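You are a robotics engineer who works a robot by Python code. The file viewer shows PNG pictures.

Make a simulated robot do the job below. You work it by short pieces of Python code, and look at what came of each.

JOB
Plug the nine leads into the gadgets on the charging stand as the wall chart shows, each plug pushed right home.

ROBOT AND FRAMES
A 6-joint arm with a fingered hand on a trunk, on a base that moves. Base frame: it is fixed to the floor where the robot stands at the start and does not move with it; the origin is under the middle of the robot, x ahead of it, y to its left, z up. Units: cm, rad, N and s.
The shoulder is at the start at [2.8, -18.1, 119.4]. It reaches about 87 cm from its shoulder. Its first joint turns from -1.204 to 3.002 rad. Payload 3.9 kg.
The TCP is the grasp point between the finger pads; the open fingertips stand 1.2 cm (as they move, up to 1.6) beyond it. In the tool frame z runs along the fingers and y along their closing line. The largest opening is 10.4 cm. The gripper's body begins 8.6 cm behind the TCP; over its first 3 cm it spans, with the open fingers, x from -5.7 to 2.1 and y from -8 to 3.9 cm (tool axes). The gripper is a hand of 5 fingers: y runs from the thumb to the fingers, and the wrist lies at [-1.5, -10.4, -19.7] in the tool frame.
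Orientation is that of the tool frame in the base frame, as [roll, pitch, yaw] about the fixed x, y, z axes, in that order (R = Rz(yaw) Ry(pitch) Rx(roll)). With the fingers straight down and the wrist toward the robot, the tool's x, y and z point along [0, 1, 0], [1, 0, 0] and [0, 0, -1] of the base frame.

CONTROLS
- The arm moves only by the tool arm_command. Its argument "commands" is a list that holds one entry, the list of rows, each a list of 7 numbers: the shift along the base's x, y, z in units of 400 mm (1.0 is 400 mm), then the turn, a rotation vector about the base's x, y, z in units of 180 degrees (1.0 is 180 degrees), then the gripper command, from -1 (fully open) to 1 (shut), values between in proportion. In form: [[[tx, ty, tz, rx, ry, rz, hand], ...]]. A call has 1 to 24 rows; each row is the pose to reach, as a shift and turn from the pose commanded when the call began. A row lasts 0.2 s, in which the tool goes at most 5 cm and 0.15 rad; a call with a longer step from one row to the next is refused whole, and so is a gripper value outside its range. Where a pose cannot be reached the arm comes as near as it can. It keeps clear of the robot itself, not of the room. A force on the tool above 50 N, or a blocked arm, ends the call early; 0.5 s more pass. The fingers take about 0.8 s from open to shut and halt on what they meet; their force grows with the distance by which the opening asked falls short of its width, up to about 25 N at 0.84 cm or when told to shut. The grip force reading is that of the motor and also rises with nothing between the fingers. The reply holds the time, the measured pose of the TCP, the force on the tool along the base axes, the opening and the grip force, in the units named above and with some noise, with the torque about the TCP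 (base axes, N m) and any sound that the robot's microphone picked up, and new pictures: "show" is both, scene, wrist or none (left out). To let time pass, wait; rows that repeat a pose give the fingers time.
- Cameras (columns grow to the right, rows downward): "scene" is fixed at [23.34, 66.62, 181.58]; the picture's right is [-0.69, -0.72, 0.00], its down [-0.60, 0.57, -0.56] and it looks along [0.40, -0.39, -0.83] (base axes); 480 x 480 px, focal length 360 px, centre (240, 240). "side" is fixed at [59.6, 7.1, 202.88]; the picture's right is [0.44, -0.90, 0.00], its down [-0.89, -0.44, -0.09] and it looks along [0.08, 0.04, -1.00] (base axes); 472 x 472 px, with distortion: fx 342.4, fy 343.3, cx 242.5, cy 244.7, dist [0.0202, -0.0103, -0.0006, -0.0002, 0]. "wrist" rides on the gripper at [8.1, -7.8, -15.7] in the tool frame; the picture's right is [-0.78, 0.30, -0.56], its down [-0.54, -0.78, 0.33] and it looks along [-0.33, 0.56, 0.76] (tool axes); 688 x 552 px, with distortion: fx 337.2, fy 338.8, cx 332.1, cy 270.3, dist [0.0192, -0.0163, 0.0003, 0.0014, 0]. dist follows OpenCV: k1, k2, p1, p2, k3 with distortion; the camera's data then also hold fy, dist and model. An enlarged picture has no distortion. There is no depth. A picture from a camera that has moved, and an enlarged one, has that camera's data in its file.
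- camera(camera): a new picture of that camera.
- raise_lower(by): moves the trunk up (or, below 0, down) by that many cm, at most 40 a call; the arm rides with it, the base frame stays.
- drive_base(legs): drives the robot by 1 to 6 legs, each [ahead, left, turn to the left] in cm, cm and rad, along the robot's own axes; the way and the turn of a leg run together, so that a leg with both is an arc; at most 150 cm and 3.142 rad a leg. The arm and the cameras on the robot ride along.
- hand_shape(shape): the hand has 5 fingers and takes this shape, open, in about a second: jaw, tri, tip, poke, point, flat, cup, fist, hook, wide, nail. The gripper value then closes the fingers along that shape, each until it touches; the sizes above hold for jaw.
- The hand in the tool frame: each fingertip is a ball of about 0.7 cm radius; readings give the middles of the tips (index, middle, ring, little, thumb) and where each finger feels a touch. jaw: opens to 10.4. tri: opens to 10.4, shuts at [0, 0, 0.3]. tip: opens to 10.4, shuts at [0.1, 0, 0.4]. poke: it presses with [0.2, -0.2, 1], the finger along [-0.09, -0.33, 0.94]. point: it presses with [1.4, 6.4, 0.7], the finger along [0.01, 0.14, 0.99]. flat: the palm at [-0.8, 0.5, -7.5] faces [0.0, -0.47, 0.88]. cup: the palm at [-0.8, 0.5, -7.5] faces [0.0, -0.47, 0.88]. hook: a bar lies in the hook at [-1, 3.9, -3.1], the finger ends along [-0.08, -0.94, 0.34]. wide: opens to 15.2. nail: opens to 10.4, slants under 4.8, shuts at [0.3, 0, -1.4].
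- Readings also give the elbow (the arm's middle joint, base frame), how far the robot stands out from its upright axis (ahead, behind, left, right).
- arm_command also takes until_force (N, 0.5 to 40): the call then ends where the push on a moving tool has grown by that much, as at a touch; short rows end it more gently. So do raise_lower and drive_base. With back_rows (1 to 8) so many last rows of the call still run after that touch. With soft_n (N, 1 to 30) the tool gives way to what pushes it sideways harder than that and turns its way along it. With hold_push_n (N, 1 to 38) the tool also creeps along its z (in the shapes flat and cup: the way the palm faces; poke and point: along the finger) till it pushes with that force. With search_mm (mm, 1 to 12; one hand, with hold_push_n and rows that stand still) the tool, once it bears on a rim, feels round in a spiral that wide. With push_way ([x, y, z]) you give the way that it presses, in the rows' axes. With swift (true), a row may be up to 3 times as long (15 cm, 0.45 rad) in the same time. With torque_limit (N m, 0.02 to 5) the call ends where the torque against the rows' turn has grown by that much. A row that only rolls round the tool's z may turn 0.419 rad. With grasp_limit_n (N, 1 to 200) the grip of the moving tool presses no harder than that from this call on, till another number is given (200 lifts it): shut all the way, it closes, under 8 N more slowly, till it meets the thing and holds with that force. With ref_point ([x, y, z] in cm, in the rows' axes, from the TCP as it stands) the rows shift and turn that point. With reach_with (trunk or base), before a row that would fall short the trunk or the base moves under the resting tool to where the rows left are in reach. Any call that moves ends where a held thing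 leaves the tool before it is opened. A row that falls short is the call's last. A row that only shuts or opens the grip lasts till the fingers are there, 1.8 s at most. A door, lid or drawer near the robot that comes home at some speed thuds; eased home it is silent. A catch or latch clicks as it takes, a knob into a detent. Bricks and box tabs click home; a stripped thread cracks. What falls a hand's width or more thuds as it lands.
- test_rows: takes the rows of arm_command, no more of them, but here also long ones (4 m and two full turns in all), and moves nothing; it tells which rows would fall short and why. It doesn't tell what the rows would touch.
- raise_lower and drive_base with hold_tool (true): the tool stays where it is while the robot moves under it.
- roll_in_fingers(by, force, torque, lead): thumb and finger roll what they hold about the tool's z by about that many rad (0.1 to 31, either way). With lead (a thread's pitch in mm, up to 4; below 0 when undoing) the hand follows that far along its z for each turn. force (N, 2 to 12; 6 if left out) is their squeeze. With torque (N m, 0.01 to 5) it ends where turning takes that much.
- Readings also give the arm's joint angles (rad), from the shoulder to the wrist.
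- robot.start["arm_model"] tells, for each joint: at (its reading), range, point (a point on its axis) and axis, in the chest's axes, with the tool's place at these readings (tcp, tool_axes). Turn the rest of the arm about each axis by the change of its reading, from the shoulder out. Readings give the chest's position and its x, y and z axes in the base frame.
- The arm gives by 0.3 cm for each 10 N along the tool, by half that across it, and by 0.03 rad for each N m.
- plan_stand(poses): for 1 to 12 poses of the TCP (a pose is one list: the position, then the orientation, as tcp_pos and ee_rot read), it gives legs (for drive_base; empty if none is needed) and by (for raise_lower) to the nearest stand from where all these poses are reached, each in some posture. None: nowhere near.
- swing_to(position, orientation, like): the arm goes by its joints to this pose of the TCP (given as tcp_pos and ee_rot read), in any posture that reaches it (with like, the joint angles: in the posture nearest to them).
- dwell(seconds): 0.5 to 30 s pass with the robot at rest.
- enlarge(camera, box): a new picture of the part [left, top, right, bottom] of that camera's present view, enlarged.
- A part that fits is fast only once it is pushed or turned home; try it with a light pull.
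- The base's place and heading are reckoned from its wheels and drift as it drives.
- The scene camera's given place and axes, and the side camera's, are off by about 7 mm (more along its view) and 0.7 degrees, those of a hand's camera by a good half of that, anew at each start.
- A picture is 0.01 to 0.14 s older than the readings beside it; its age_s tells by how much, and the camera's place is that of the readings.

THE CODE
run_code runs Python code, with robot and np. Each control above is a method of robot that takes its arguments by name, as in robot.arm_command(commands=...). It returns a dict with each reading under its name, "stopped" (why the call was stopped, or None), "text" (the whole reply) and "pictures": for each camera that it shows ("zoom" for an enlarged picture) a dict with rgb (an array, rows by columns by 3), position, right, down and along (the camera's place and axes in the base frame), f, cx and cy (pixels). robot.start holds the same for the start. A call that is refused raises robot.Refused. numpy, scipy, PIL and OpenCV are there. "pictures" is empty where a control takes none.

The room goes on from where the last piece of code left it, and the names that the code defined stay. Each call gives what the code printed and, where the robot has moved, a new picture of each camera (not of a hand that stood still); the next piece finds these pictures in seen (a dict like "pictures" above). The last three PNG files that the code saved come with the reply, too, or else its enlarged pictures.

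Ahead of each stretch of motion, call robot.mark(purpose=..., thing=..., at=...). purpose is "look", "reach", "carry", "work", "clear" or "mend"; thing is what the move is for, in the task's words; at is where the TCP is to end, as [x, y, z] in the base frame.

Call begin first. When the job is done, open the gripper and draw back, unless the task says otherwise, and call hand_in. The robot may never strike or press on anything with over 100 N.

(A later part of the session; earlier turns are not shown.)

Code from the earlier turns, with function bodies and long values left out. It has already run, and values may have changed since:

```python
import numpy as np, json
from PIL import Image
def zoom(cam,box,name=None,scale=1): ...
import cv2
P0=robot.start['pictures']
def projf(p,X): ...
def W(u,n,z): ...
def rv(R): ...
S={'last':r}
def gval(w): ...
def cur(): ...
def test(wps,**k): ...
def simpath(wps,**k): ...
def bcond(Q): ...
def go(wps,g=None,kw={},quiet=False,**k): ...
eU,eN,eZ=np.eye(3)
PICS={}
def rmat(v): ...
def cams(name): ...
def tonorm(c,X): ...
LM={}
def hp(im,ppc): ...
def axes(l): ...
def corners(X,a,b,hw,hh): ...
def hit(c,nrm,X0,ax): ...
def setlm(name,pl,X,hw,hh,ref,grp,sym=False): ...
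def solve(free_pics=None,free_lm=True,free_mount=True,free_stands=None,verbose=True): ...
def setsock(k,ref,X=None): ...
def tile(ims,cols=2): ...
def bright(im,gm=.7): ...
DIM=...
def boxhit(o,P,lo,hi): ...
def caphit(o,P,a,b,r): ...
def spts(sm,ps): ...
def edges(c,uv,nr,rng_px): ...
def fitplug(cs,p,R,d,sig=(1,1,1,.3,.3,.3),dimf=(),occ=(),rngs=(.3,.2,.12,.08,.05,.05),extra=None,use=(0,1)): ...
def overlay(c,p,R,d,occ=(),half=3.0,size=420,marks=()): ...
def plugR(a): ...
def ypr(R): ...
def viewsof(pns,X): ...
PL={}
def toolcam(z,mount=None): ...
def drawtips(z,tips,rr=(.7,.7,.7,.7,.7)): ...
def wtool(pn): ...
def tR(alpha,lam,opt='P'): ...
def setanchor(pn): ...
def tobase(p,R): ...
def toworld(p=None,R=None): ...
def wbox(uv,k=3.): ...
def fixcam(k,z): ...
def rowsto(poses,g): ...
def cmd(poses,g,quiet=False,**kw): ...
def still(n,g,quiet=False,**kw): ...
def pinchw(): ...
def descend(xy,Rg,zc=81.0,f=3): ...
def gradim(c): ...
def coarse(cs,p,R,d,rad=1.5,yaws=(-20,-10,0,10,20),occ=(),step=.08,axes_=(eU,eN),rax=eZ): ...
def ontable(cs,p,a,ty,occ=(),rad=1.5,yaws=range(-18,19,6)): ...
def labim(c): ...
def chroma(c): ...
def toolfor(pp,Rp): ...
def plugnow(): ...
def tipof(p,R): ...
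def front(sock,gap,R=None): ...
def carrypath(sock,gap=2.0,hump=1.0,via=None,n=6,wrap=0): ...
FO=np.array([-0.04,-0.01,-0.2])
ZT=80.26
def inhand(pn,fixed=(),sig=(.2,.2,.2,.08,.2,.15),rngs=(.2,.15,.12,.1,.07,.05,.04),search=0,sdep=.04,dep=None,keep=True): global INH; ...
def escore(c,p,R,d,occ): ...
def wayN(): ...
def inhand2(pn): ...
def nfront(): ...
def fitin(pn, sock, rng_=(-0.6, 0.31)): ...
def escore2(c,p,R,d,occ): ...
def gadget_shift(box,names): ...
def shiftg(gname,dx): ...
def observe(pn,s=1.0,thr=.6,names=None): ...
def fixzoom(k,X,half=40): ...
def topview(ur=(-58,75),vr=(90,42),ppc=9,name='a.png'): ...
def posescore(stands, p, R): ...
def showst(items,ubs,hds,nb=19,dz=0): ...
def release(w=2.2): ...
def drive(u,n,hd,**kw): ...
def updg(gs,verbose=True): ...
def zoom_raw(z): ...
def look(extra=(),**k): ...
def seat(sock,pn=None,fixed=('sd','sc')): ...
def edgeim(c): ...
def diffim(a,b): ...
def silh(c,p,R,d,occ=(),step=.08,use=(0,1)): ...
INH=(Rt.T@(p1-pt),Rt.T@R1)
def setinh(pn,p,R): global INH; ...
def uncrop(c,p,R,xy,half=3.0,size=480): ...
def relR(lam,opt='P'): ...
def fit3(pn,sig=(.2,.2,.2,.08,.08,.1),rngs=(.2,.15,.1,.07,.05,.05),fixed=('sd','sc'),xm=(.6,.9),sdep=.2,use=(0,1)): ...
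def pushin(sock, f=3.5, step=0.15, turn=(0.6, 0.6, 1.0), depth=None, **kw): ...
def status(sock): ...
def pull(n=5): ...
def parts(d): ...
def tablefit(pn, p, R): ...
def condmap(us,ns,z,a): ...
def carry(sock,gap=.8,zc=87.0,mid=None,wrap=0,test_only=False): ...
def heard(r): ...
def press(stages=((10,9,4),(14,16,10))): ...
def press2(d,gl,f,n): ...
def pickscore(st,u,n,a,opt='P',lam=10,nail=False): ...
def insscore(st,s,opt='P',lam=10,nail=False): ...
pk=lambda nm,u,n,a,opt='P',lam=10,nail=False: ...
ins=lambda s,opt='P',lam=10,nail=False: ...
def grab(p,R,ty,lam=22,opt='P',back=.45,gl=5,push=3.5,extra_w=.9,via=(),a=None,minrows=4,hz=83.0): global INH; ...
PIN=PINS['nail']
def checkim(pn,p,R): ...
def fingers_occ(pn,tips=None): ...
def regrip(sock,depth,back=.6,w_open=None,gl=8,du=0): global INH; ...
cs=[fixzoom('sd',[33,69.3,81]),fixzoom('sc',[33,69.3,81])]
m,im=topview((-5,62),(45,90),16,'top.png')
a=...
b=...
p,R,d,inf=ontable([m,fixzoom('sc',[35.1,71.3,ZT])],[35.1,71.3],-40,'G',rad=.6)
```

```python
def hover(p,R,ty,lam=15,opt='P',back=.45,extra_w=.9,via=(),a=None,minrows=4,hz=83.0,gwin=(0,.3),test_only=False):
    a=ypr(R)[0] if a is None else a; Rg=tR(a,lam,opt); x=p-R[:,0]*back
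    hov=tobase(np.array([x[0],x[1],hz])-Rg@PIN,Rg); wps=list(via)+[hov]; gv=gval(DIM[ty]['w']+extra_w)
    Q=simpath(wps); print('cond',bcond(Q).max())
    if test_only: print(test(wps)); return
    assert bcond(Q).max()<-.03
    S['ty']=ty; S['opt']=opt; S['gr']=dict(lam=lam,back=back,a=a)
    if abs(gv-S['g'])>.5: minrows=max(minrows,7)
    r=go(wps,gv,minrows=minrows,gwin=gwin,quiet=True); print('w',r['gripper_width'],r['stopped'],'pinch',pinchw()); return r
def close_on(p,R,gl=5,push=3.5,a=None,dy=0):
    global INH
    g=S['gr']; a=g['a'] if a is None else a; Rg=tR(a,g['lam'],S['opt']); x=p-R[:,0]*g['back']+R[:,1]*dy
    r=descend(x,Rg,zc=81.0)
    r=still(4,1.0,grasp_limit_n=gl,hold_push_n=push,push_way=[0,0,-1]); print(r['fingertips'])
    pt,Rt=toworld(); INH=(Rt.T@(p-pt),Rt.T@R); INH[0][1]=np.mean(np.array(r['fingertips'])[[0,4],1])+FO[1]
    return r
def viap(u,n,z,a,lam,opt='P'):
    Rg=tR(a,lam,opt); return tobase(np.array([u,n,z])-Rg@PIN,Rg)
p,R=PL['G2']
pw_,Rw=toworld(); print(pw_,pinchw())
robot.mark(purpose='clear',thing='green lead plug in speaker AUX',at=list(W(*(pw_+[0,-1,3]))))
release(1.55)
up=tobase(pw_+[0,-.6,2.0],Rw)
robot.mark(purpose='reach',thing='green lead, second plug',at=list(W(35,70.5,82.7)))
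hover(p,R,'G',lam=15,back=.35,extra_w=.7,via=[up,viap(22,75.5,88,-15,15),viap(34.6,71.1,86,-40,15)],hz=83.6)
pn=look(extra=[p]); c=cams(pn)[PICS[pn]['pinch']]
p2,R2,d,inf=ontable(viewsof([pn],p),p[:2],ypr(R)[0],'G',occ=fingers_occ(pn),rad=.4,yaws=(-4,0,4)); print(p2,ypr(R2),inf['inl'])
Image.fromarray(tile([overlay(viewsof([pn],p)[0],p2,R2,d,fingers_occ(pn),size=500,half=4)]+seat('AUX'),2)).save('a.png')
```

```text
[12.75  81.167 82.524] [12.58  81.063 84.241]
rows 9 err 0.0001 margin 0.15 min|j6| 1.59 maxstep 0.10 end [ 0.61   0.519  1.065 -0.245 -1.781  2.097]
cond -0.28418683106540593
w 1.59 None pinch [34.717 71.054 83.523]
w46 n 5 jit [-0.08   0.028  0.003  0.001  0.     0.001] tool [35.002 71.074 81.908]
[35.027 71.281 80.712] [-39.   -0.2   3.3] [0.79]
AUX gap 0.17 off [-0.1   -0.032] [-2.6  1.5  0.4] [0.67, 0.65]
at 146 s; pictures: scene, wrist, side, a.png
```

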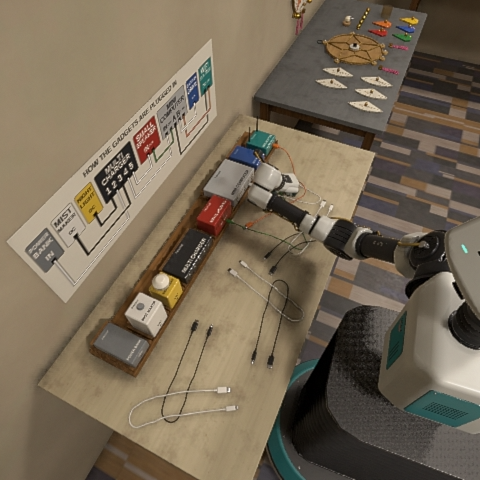

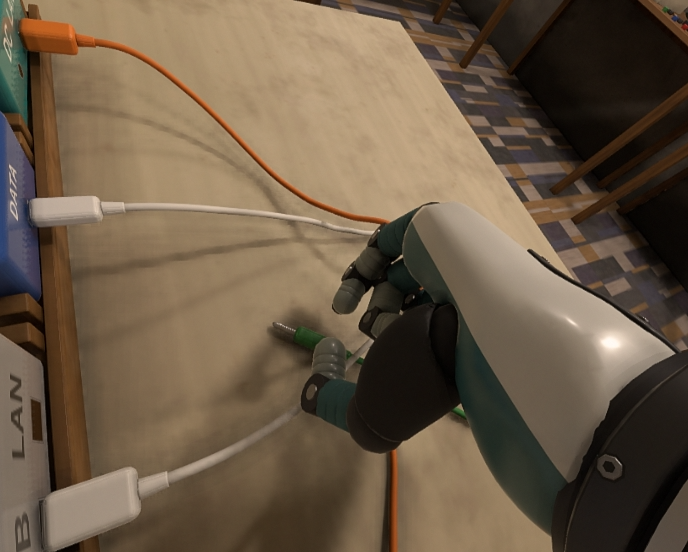

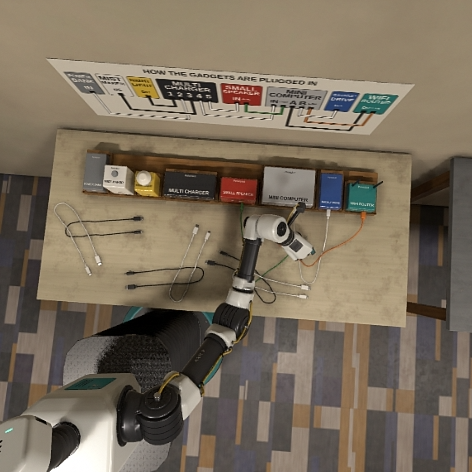

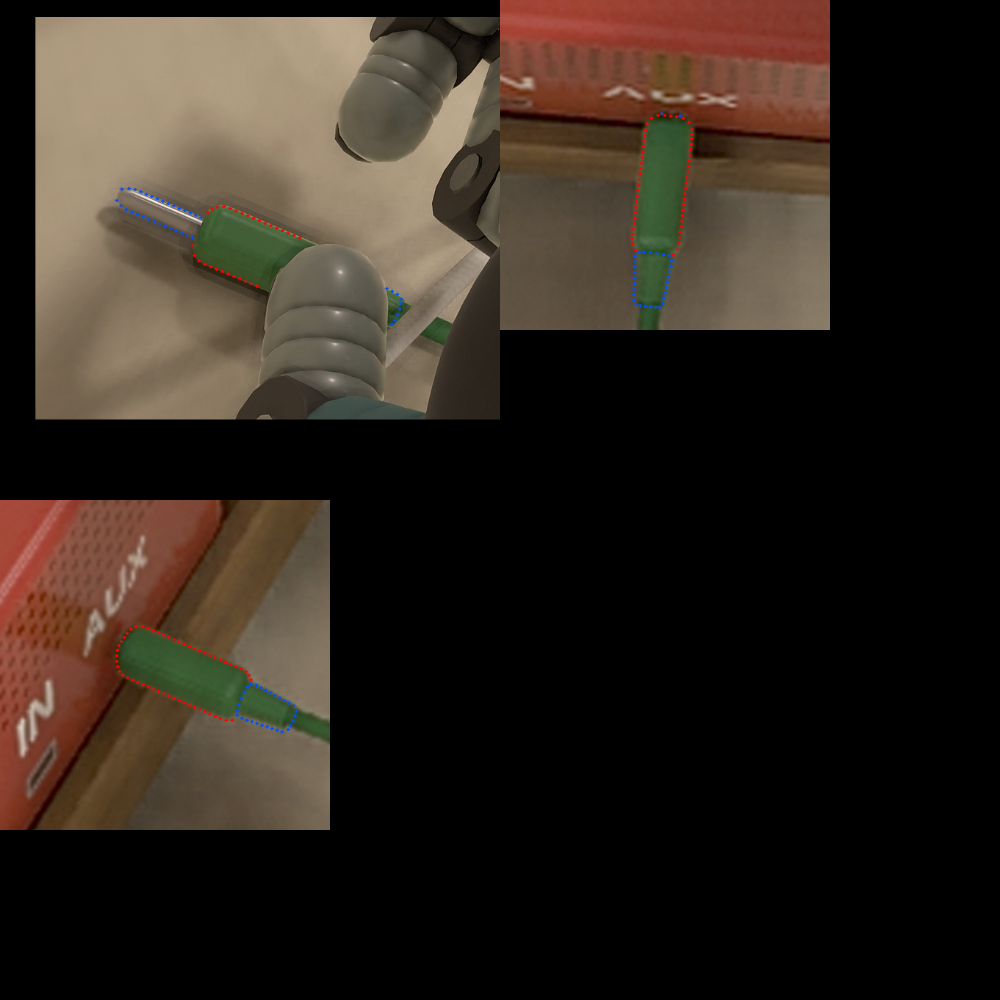

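```python
updg(['SP','PC','DR','RO'])
ims=seat('AUX')
a=zoom('wrist',[0,460,110,552]); b=zoom('wrist',[0,170,90,250]); c_=zoom('wrist',[0,0,80,70])
Image.fromarray(tile([cv2.resize(x['rgb'],(560,480),interpolation=cv2.INTER_CUBIC) for x in (a,b,c_)],3)).save('a.png')
for s in ('PBB','DATA','RLAN'): seat(s,pn)
```

```text
SP shift [-0.037 -0.011] turn -0.71 deg 3
PC shift [-0.064  0.045] turn -0.29 deg 4
DR shift [-0.089 -0.108] turn -0.01 deg 3
RO shift [-0.034  0.009] turn -1.08 deg 3
AUX gap 0.01 off [-0.039 -0.033] [-2.8  0.5  0.2] [0.6, 0.64]
PBB gap 0.16 off [-0.054  0.021] [-0.4  0.2 -0.7] [0.22, 0.32]
DATA gap -0.00 off [ 0.01  -0.059] [-1.2 -0.5  0.8] [0.8, 0.0, 0.76]
RLAN gap 0.01 off [-0.014 -0.085] [-2.3 -1.7  0.2] [0.65, 0.43, 0.45]
at 146 s; pictures: a.png
```

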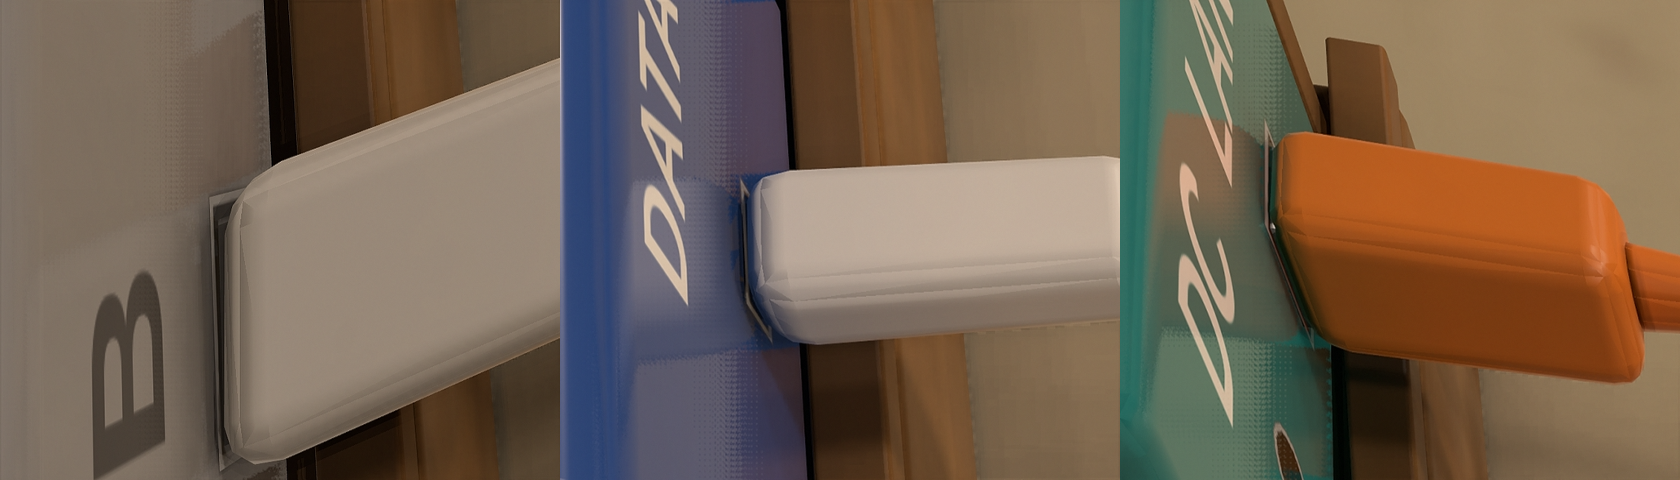

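```python
p=(p+p2)/2; p[2]=ZT+.45; R=plugR(-39.5)
close_on(p,R,gl=6)
pn=look(); p,R,im=tablefit(pn,p,R); Image.fromarray(im).save('a.png')
carry('OUT',gap=.6,mid=[[30,73.5,86.3,-15]],test_only=True)
```

```text
t 148.8 tcp [34.792 70.806 79.36 ] F [0.161 0.688 1.9  ] w 1.56 gf 0.1 q [ 0.6    0.496  1.016 -0.264 -1.731  2.131] stop stopped in row 10: the force on the tool changed by as much as was asked; the commanded pose now lies on the row's line, as far along as the tool got
    ['touch: [-, -, -, -, [-0.08, -1.36, -0.95]]', "joints allow a turn about the tool's z of: [0.698, -2.443]", "stopped in row 10: the force on the tool changed by as much as was asked; the commanded pose now lies on the row's line, as far along as the tool got"]
pinch at [35.027 71.014 81.109]
t 151.1 tcp [34.853 70.771 79.3  ] F [-1.64   0.748  3.4  ] w 0.46 gf 6.2 q [ 0.599  0.497  1.012 -0.262 -1.728  2.131] stop None
    ['mean force: [0.59, 1.19, 3.43]', 'touch: [[0.22, 0.34, -1.17], -, -, -, [0.18, -0.71, -1.27]]', "joints allow a turn about the tool's z of: [0.698, -3.665]"]
[[0.39, 0.73, -1.43], [-0.85, -0.27, -5.94], [-2.5, -0.52, -6.45], [-3.71, -0.58, -7.11], [0.32, -1.27, -1.42]]
w47 n 0 jit [0. 0. 0. 0. 0. 0.] tool [35.337 70.732 79.165]
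plug [35.27  71.101 80.711] [-42.5   0.    1.3] [0.63] inhand [ 0.633 -0.284 -1.432] tips in plug frame [-0.28  -1.014  0.144 -0.433  0.98   0.066]
rows 8 err 0.0001 margin 0.25 min|j6| 1.49 maxstep 0.13 end [ 0.569  0.376  1.251 -0.318 -1.485  1.55 ]
cond -0.27006621333138037
every row is in reach
fingertips at the last pose, as now bent (base frame): [[83.5, 5.0, 84.2], [81.0, 5.0, 88.2], [79.2, 4.5, 88.3], [78.0, 4.1, 88.5], [82.5, 6.8, 84.2]]
at 151 s; pictures: scene, wrist, side, a.png
```

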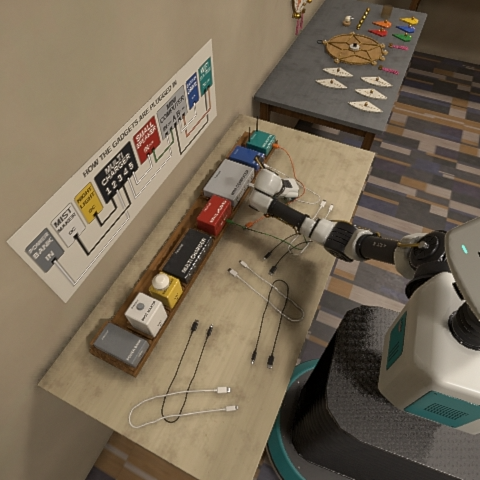

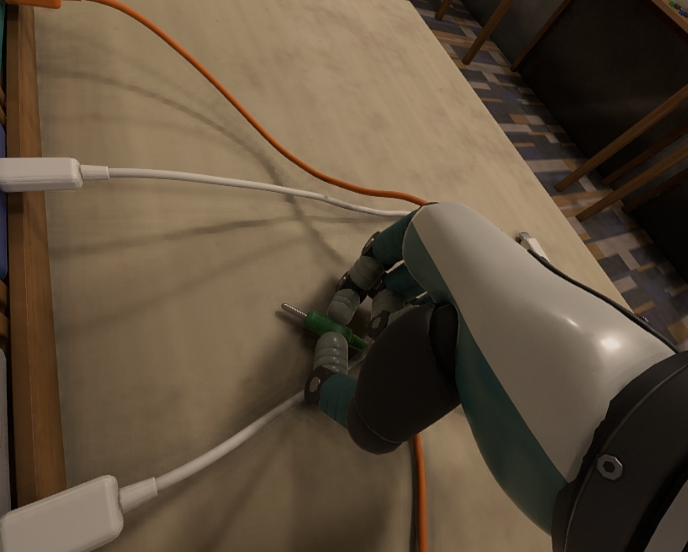

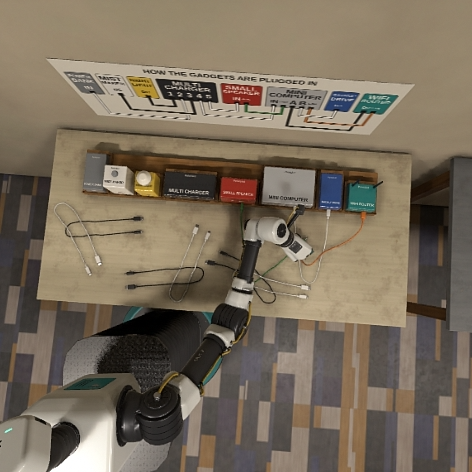

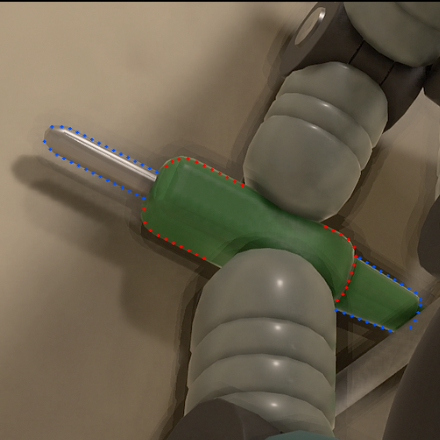

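```python
robot.mark(purpose='carry',thing='green lead, second plug to computer OUT',at=list(W(25.3,79.5,82.6)))
carry('OUT',gap=.6,mid=[[34,71.3,85.3,-32],[29,74,86.3,-10]])
updg(['PC']); pn=look(); p,R=fit3(pn); checkim(pn,p,R); print(LM['s_OUT']['X'])
```

```text
rows 8 err 0.0001 margin 0.22 min|j6| 1.49 maxstep 0.16 end [ 0.569  0.376  1.251 -0.318 -1.485  1.55 ]
cond -0.27006621333138037
t 153.1 tcp [24.778 79.61  82.76 ] F [ 0.389  0.17  -0.6  ] w 0.38 gf 5.6 q [ 0.569  0.372  1.271 -0.314 -1.503  1.538] stop None
    ['touch: [[0.22, 0.21, -1.2], -, -, -, [0.12, -0.7, -1.28]]', "joints allow a turn about the tool's z of: [1.047, -2.793]"]
PC shift [-0.064  0.044] turn -0.30 deg 4
w48 n 9 jit [-0.017  0.023  0.023  0.    -0.    -0.001] tool [25.296 79.762 82.792]
plug [24.98  79.965 84.216] [ 4.2 -4.3  2.5] tip [24.783 82.655 84.013] [0.88, 0.63, 0.16] inhand [ 0.573 -0.28  -1.328]
[25.211 83.103 84.249]
at 153 s; pictures: scene, wrist, side, a.png, b.png
```

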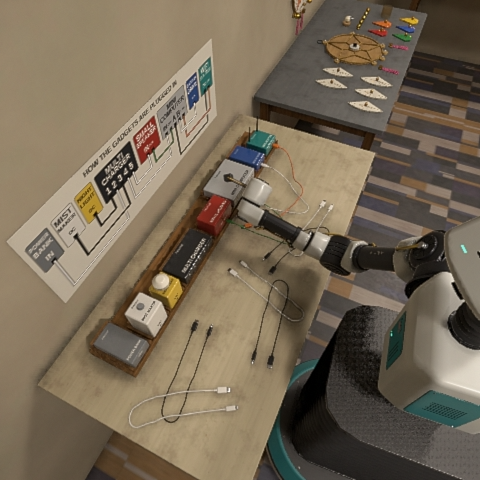

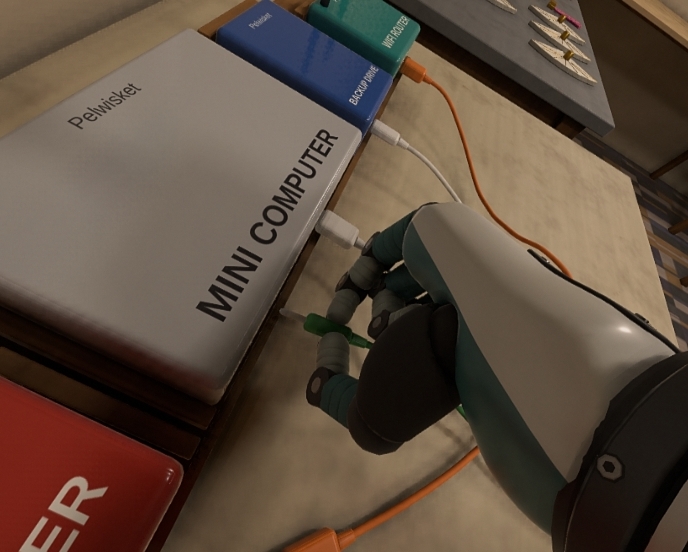

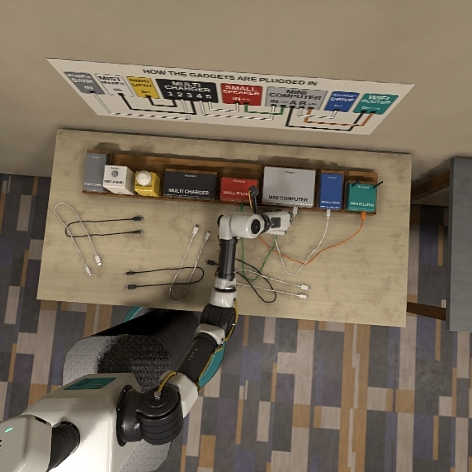

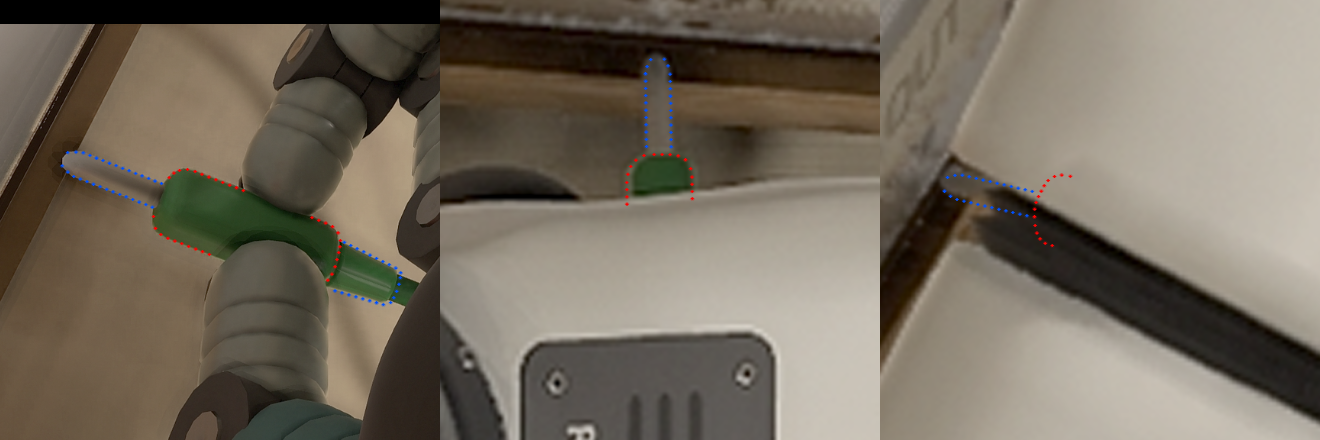

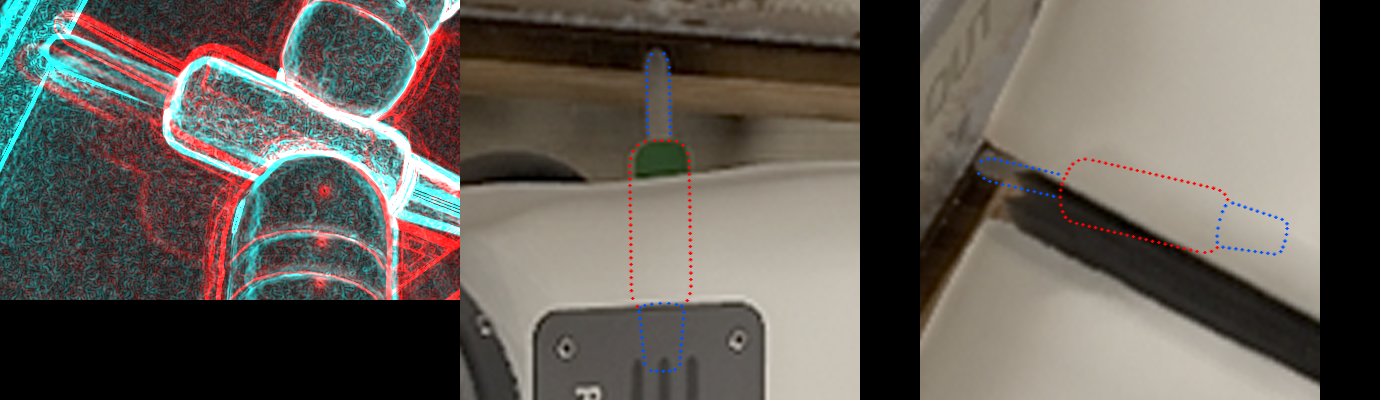

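```python
p,R=fit3(pn,fixed=('sd',),xm=(.7,))
def align(sock,gap=.25,turn=(.6,.8,1.),n=3,bias=(0,0)):
    d=DIM[S['ty']]; p,R=plugnow(); X=LM['s_'+sock]['X']; t0=tipof(p,R); e=X-eN*(gap+d.get('xt',0))-t0+[bias[0],0,bias[1]]; Lt=d['L']/2+d['ml']
    w=rv(R.T@plugR(0))*np.array(turn); poses=[]
    for i in range(1,n+1):
        k=min(1,i/(n-1)); Rk=R@rmat(w*k); poses.append(tobase(*toolfor(t0+e*k-Rk[:,0]*Lt,Rk)))
    return cmd(poses,S['g'])
robot.mark(purpose='work',thing='green plug into computer OUT',at=list(W(25.3,81.5,82.6)))
align('OUT',gap=.22)
pn=look(); p,R=fit3(pn,fixed=('sd',),xm=(.7,)); print(tipof(p,R)-LM['s_OUT']['X'])
```

```text
plug [24.985 79.96  84.209] [ 4.1 -4.6  3.2] tip [24.793 82.649 83.991] [0.91, 0.77] inhand [ 0.566 -0.276 -1.322]
t 154.1 tcp [25.268 79.902 82.8  ] F [-0.684 -0.377 -0.5  ] w 0.38 gf 5.8 q [ 0.557  0.356  1.258 -0.387 -1.468  1.646] stop None
    ['touch: [[0.22, 0.16, -1.18], -, -, -, [-0.03, -0.67, -1.33]]', "joints allow a turn about the tool's z of: [1.222, -3.142]"]
w49 n 10 jit [-0.013  0.15   0.084 -0.    -0.001 -0.001] tool [25.654 80.105 82.871]
plug [25.309 80.219 84.273] [ 0.3 -0.7  2.5] tip [25.297 82.924 84.24 ] [0.93, 0.57] inhand [ 0.555 -0.269 -1.311]
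[ 0.087 -0.178 -0.009]
at 154 s; pictures: scene, wrist, side, a.png
```

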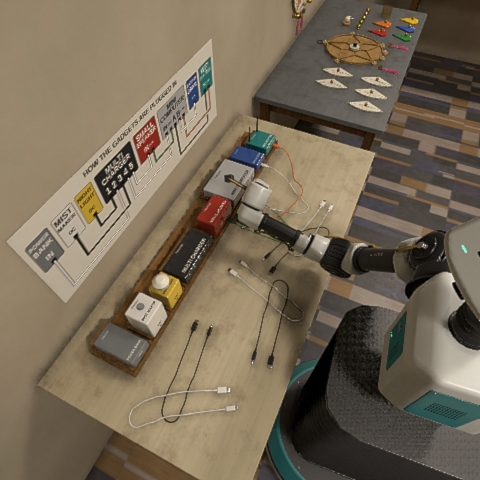

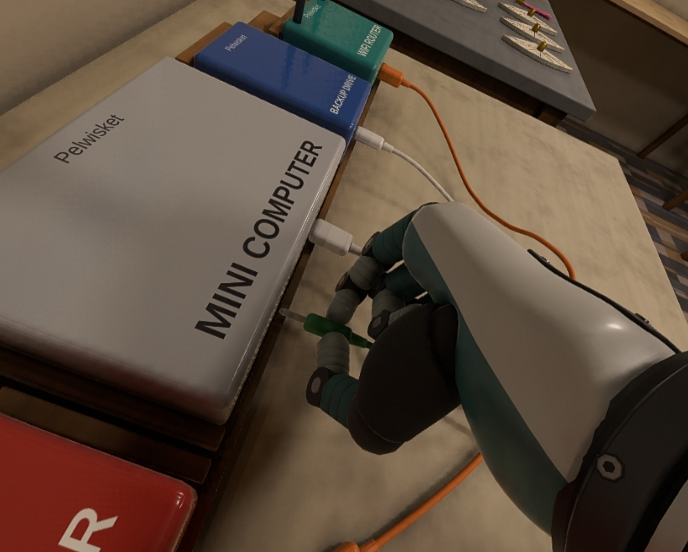

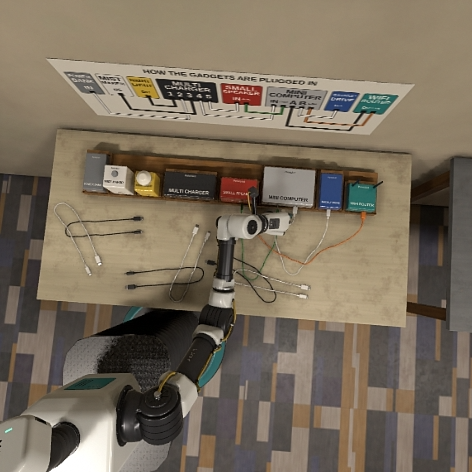

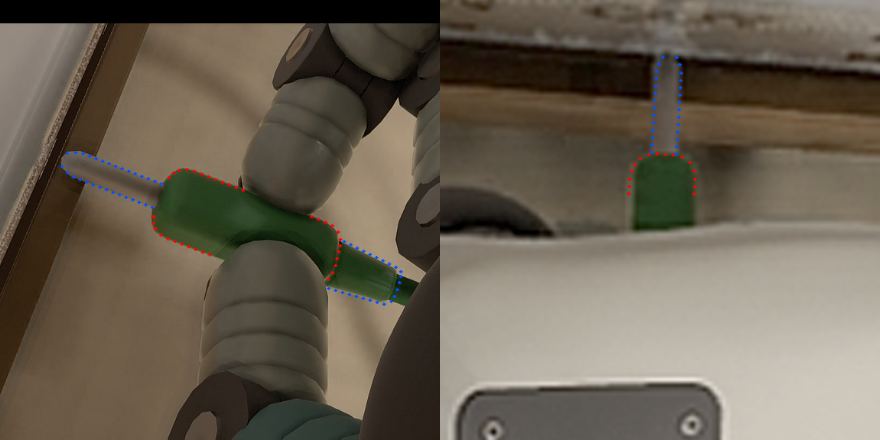

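```python
pushin('OUT',f=3.0,depth=.55,grasp_limit_n=8)
p,R=status('OUT')
```

```text
t 155.5 tcp [25.2   80.497 82.87 ] F [ 0.391 -2.299 -0.1  ] w 0.35 gf 7.8 q [ 0.571  0.339  1.222 -0.435 -1.436  1.663] stop None
    ['touch: [[0.21, 0.17, -1.14], -, -, -, [-0.05, -0.64, -1.18]]', "joints allow a turn about the tool's z of: [1.047, -3.142]"]
tip-socket [0.001 0.406 0.08 ] home at 1.43
PC shift [-0.064  0.044] turn -0.30 deg 4
w50 n 10 jit [-0.029  0.014  0.031 -0.001 -0.    -0.   ] tool [25.67  80.723 82.75 ]
fit 4.5 [25.295 80.793 84.137] [1.7 2.7 1.3] tip-socket [0.002 0.391 0.014] depth by centre 0.40 of 1.43 [0.75] inhand [ 0.525 -0.262 -1.313]
at 156 s; pictures: scene, wrist, side, a.png
```

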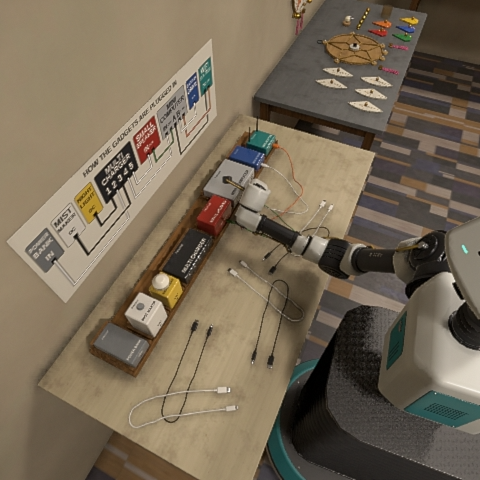

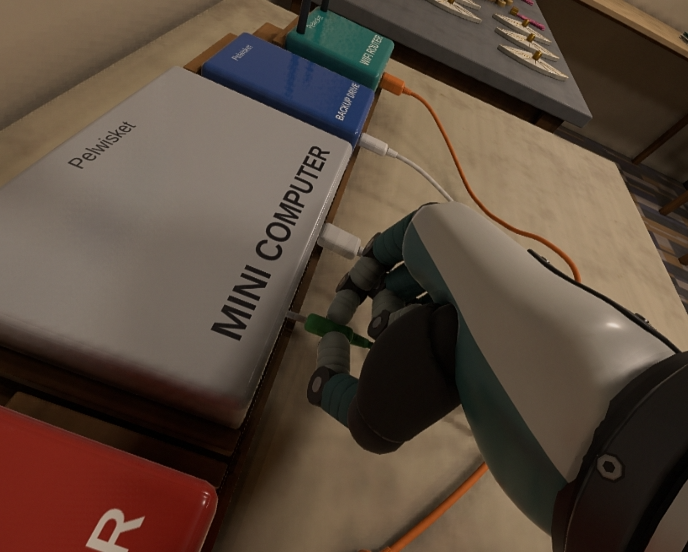

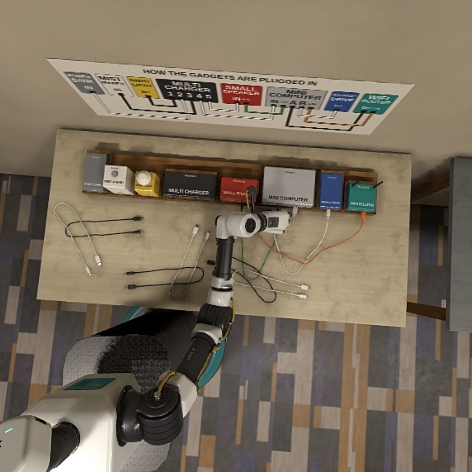

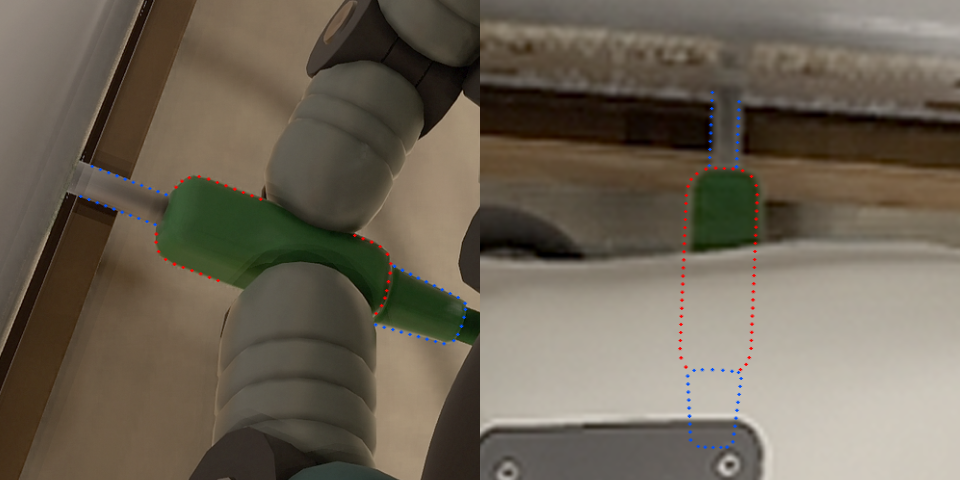

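```python
r=press2((-.1,.1),14,8,5)
p,R=status('OUT')
```

```text
t 157.0 tcp [25.262 80.849 83.04 ] F [ 2.249 -2.488  0.4  ] mean [ 1.037 -3.915 -0.1  ] gf 13.8 tips [0.46, 0.68, -1.35] [0.27, -1.05, -1.49] [] None
PC shift [-0.075  0.055] turn -0.36 deg 4
w51 n 10 jit [-0.029  0.072  0.044 -0.    -0.002  0.001] tool [25.598 81.013 82.881]
fit 4.56 [25.274 81.075 84.285] [2.5 0.9 1.1] tip-socket [-0.038  0.661  0.079] depth by centre 0.66 of 1.43 [0.68] inhand [ 0.517 -0.211 -1.329]
at 157 s; pictures: scene, wrist, side, a.png
```

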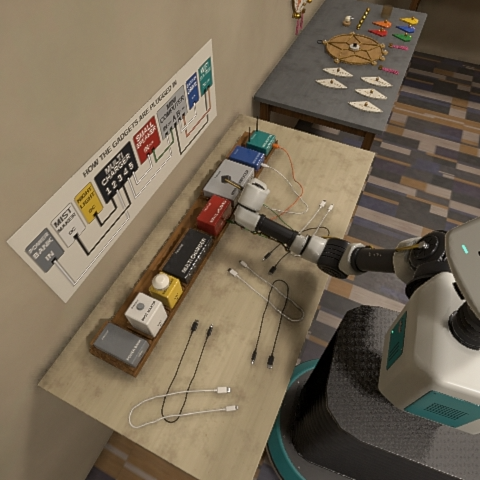

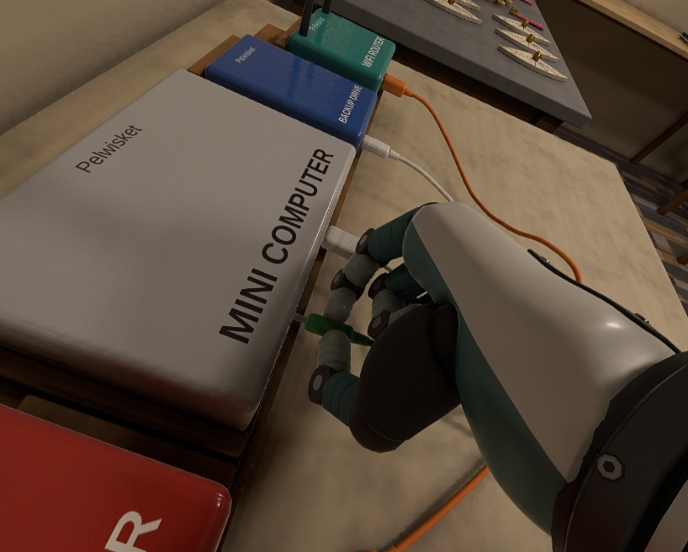

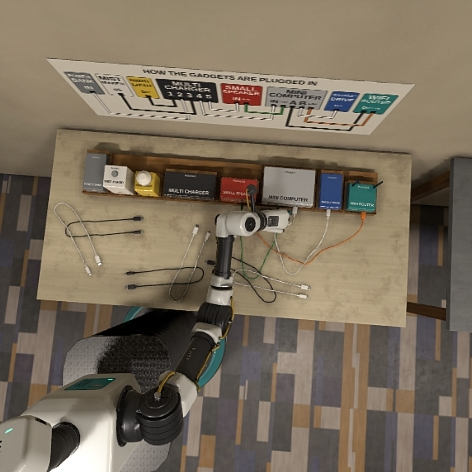

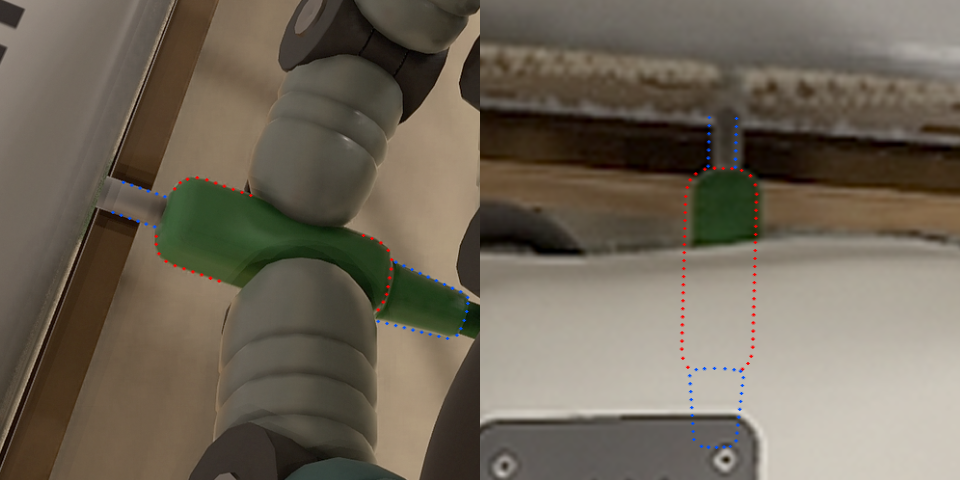

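```python
r=press2((0,0),20,16,11)
p,R=status('OUT')
```

```text
t 159.7 tcp [25.243 81.79  82.78 ] F [ 0.433 -9.616  0.7  ] mean [ 0.575 -9.113  0.67 ] gf 19.9 tips [0.43, 0.68, -1.22] [0.1, -1.12, -1.63] ['heard: snap'] None
PC shift [-0.03   0.108] turn -0.03 deg 4
w52 n 10 jit [-0.031  0.124  0.054  0.     0.    -0.   ] tool [25.639 82.033 82.85 ]
fit 4.76 [25.397 81.788 84.158] [4.5 3.8 1.9] tip-socket [-0.079  1.325  0.086] depth by centre 1.34 of 1.43 [0.63] inhand [ 0.192 -0.13  -1.333]
at 160 s; pictures: scene, wrist, side, a.png
```

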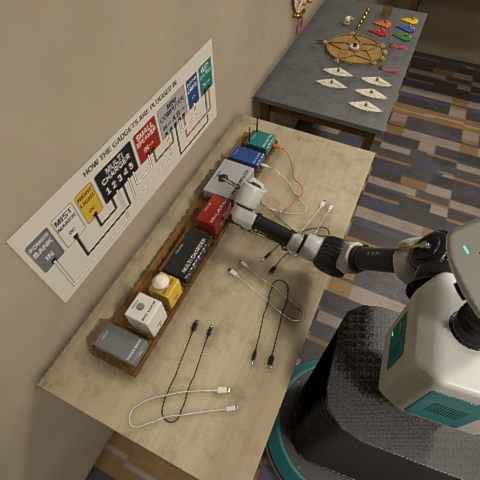

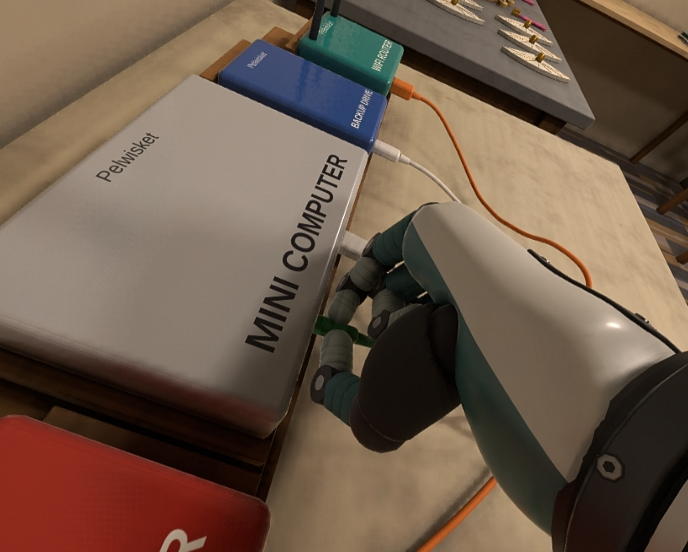

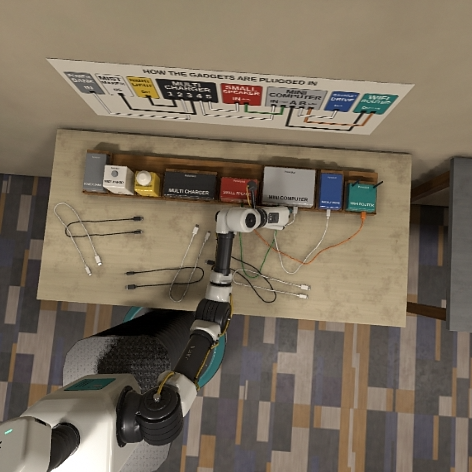

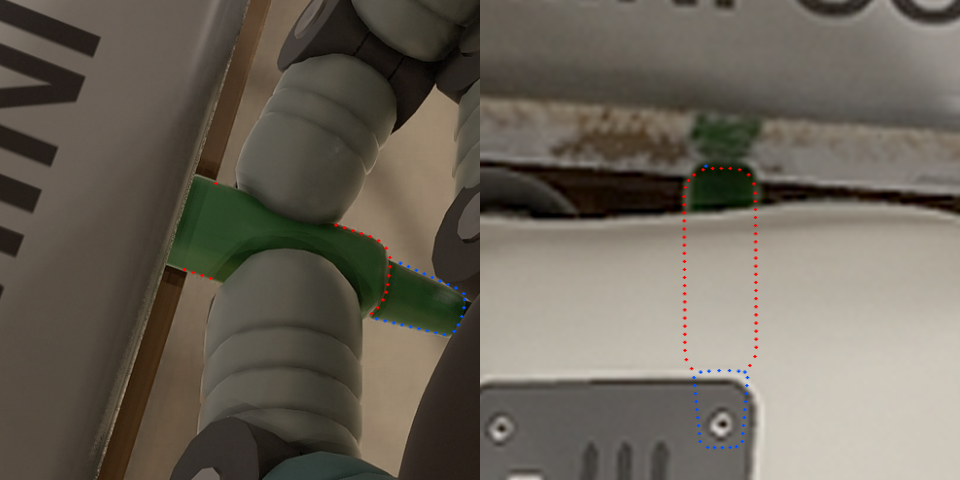

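```python
r=pull(); p,R=status('OUT')
m,im=topview((-5,62),(45,90),16,'top.png')
```

```text
t 160.9 tcp [25.09  81.399 82.99 ] F [ 0.378  3.717 -1.6  ] w 0.28 gf 8.9 q [ 0.606  0.33   1.176 -0.445 -1.426  1.662] stop None
    ['mean force: [-1.03, -1.44, 0.36]', 'touch: [[0.39, 0.32, -1.2], -, -, -, [0.24, -0.59, -1.39]]', "joints allow a turn about the tool's z of: [1.047, -2.967]"]
PC shift [-0.033  0.081] turn 0.02 deg 4
w53 n 10 jit [-0.067  0.141 -0.069 -0.    -0.001  0.   ] tool [25.534 81.672 82.891]
fit 4.42 [25.192 81.786 84.294] [1.8 5.2 2.7] tip-socket [-0.157  1.355  0.288] depth by centre 1.37 of 1.43 [0.67] inhand [ 0.566 -0.232 -1.313]
at 161 s; pictures: scene, wrist, side, a.png, top.png
```

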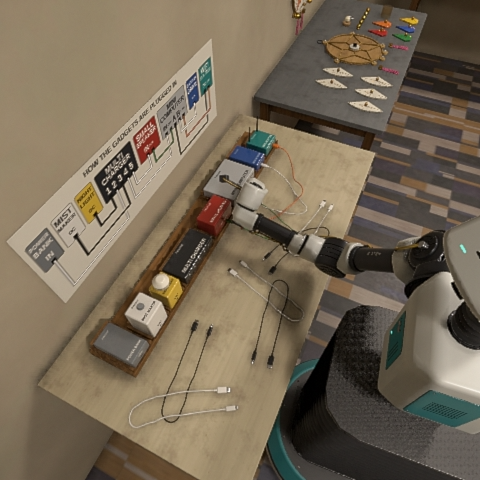

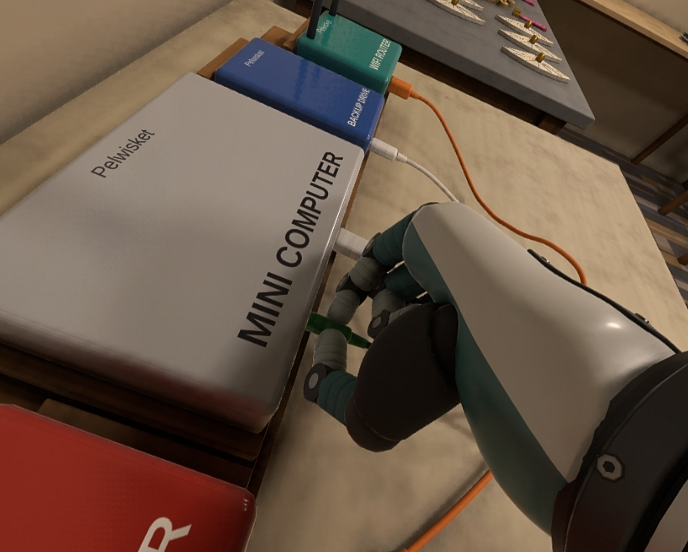

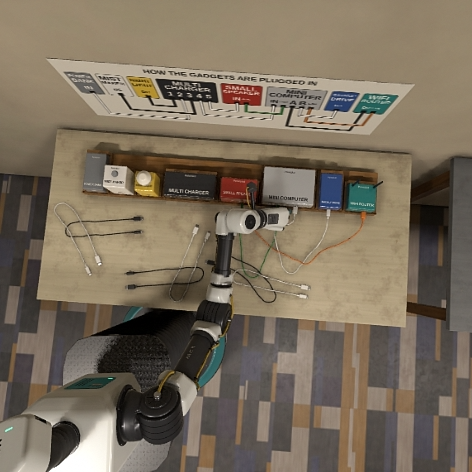

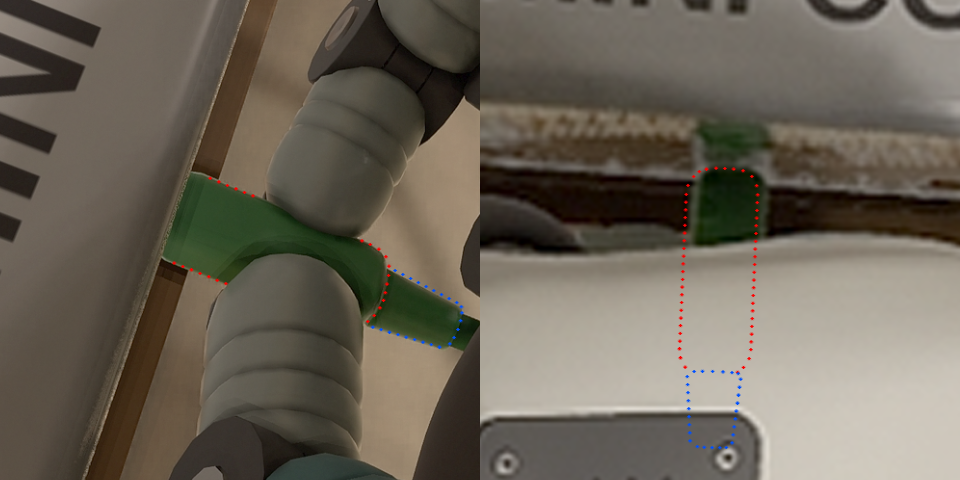

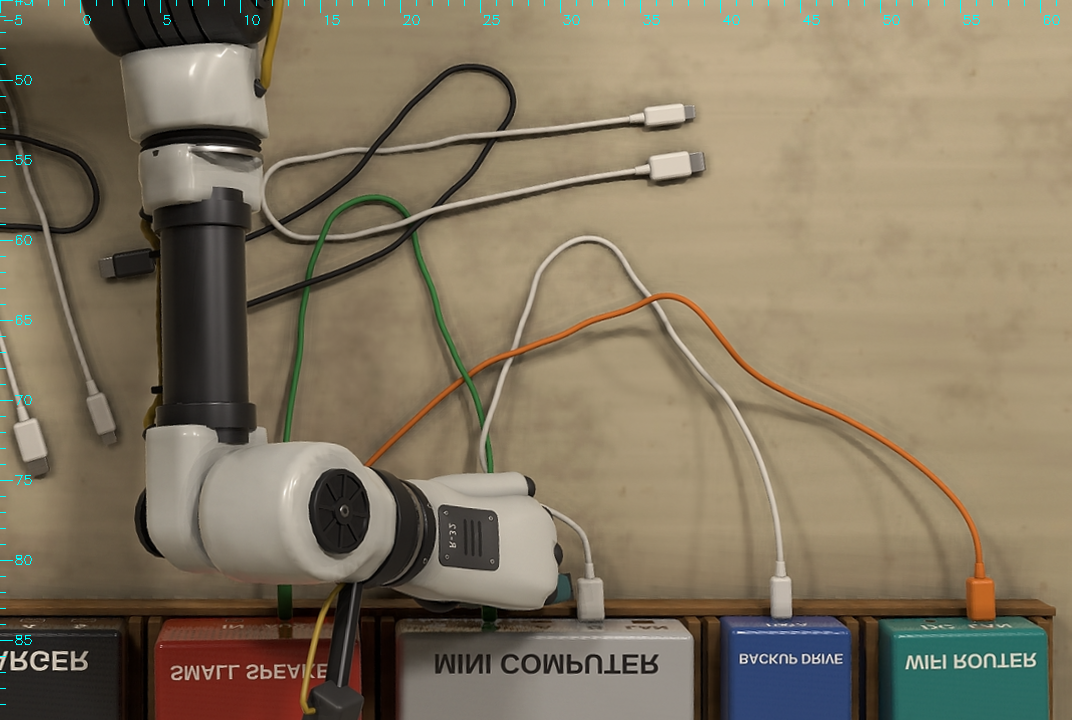

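```python
c=fixzoom('sc',[16,76,ZT],half=30); a=zoom('wrist',[250,400,560,552])
Image.fromarray(tile([cv2.resize(c['rgb'],(500,500)),cv2.resize(a['rgb'],(800,400))],2)).save('a.png')
print(list(PICS)[-10:])
for k in ['w48','w49']:
    cs=viewsof([k],[16,76,ZT+.6]); print(k,len(cs))
```

```text
['w44', 'w45', 'w46', 'w47', 'w48', 'w49', 'w50', 'w51', 'w52', 'w53']
w48 0
w49 0
at 161 s; pictures: a.png
```

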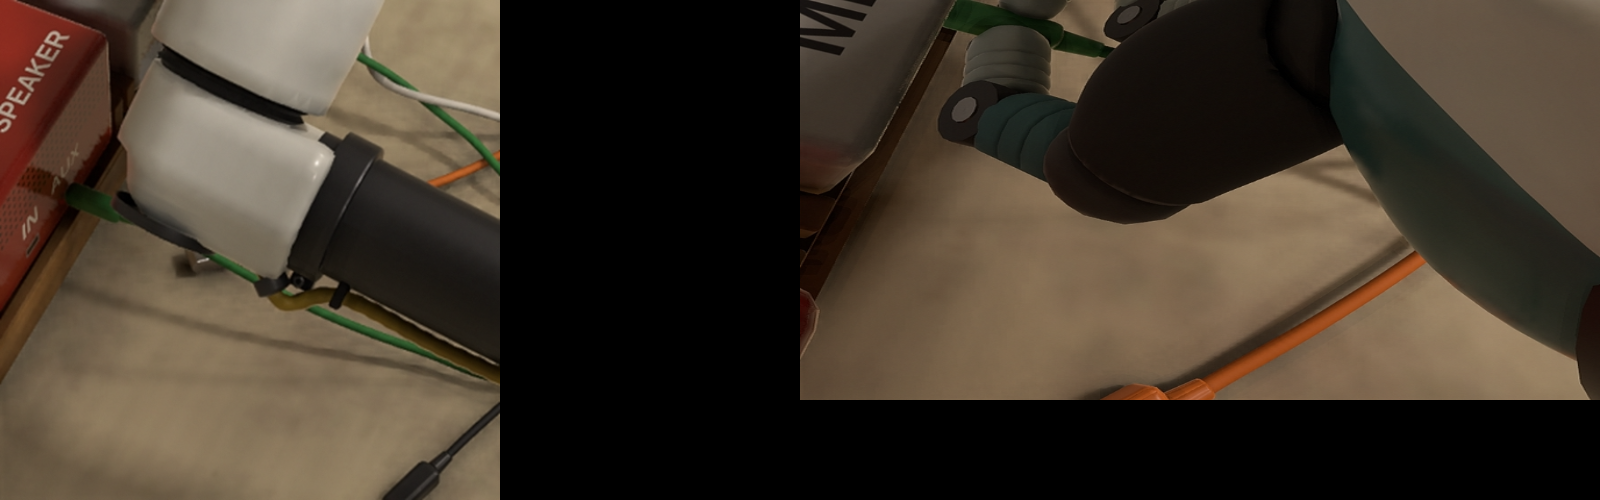

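```python
c=cams('w48')[0]; print(c['rgb'].shape)
A=hit(c,np.array([338,538.]),np.array([0,0,ZT+.67]),2); B=hit(c,np.array([375,520.]),np.array([0,0,ZT+.6]),2); C_=hit(c,np.array([440,478.]),np.array([0,0,ZT+.3]),2); print(A,B,C_)
dv=(A-C_)[:2]; print('alpha',np.degrees(np.arctan2(-dv[0],dv[1])))
tipx=hit(fixcam('sc',P0['scene']),projf(fixcam('sc',P0['scene']),np.array([16,76,ZT]))[0]+(np.array([195,262])-250)*60/500,np.array([0,0,ZT+.7]),2); print(tipx)
```

```text
(552, 688, 3)
[-23.242   6.373  80.93 ] [-26.667 -12.202  80.86 ] [-39.271 -80.252  80.56 ]
alpha -10.483307481126019
[-105.385 -183.24    80.96 ]
at 161 s; pictures: none, as the robot has not moved
```

```python
def pix2w(c,uv,z):
    K=np.array([[c['f'],0,c['cx']],[0,c.get('fy',c['f']),c['cy']],[0,0,1.]]); d=c.get('dist'); d=None if d is None else np.array(d,float)
    n=cv2.undistortPoints(np.array([[uv]],float),K,d)[0,0]; return hit(c,n,np.array([0,0,z]),2)
A=pix2w(c,[338,538.],ZT+.67); B=pix2w(c,[375,520.],ZT+.6); C_=pix2w(c,[440,478.],ZT+.3); print(A,B,C_)
dv=(A-C_)[:2]; print('alpha',np.degrees(np.arctan2(-dv[0],dv[1])))
cs_=fixzoom('sc',[16,76,ZT],half=30); print(pix2w(cs_,np.array([195,262])*cs_['rgb'].shape[0]/500,ZT+.7))
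```

```text
[17.147 75.16  80.93 ] [18.441 73.468 80.86 ] [21.667 69.928 80.56 ]
alpha 40.82324439590534
[14.037 77.72  80.96 ]
at 161 s; pictures: 705_zoom.png
```

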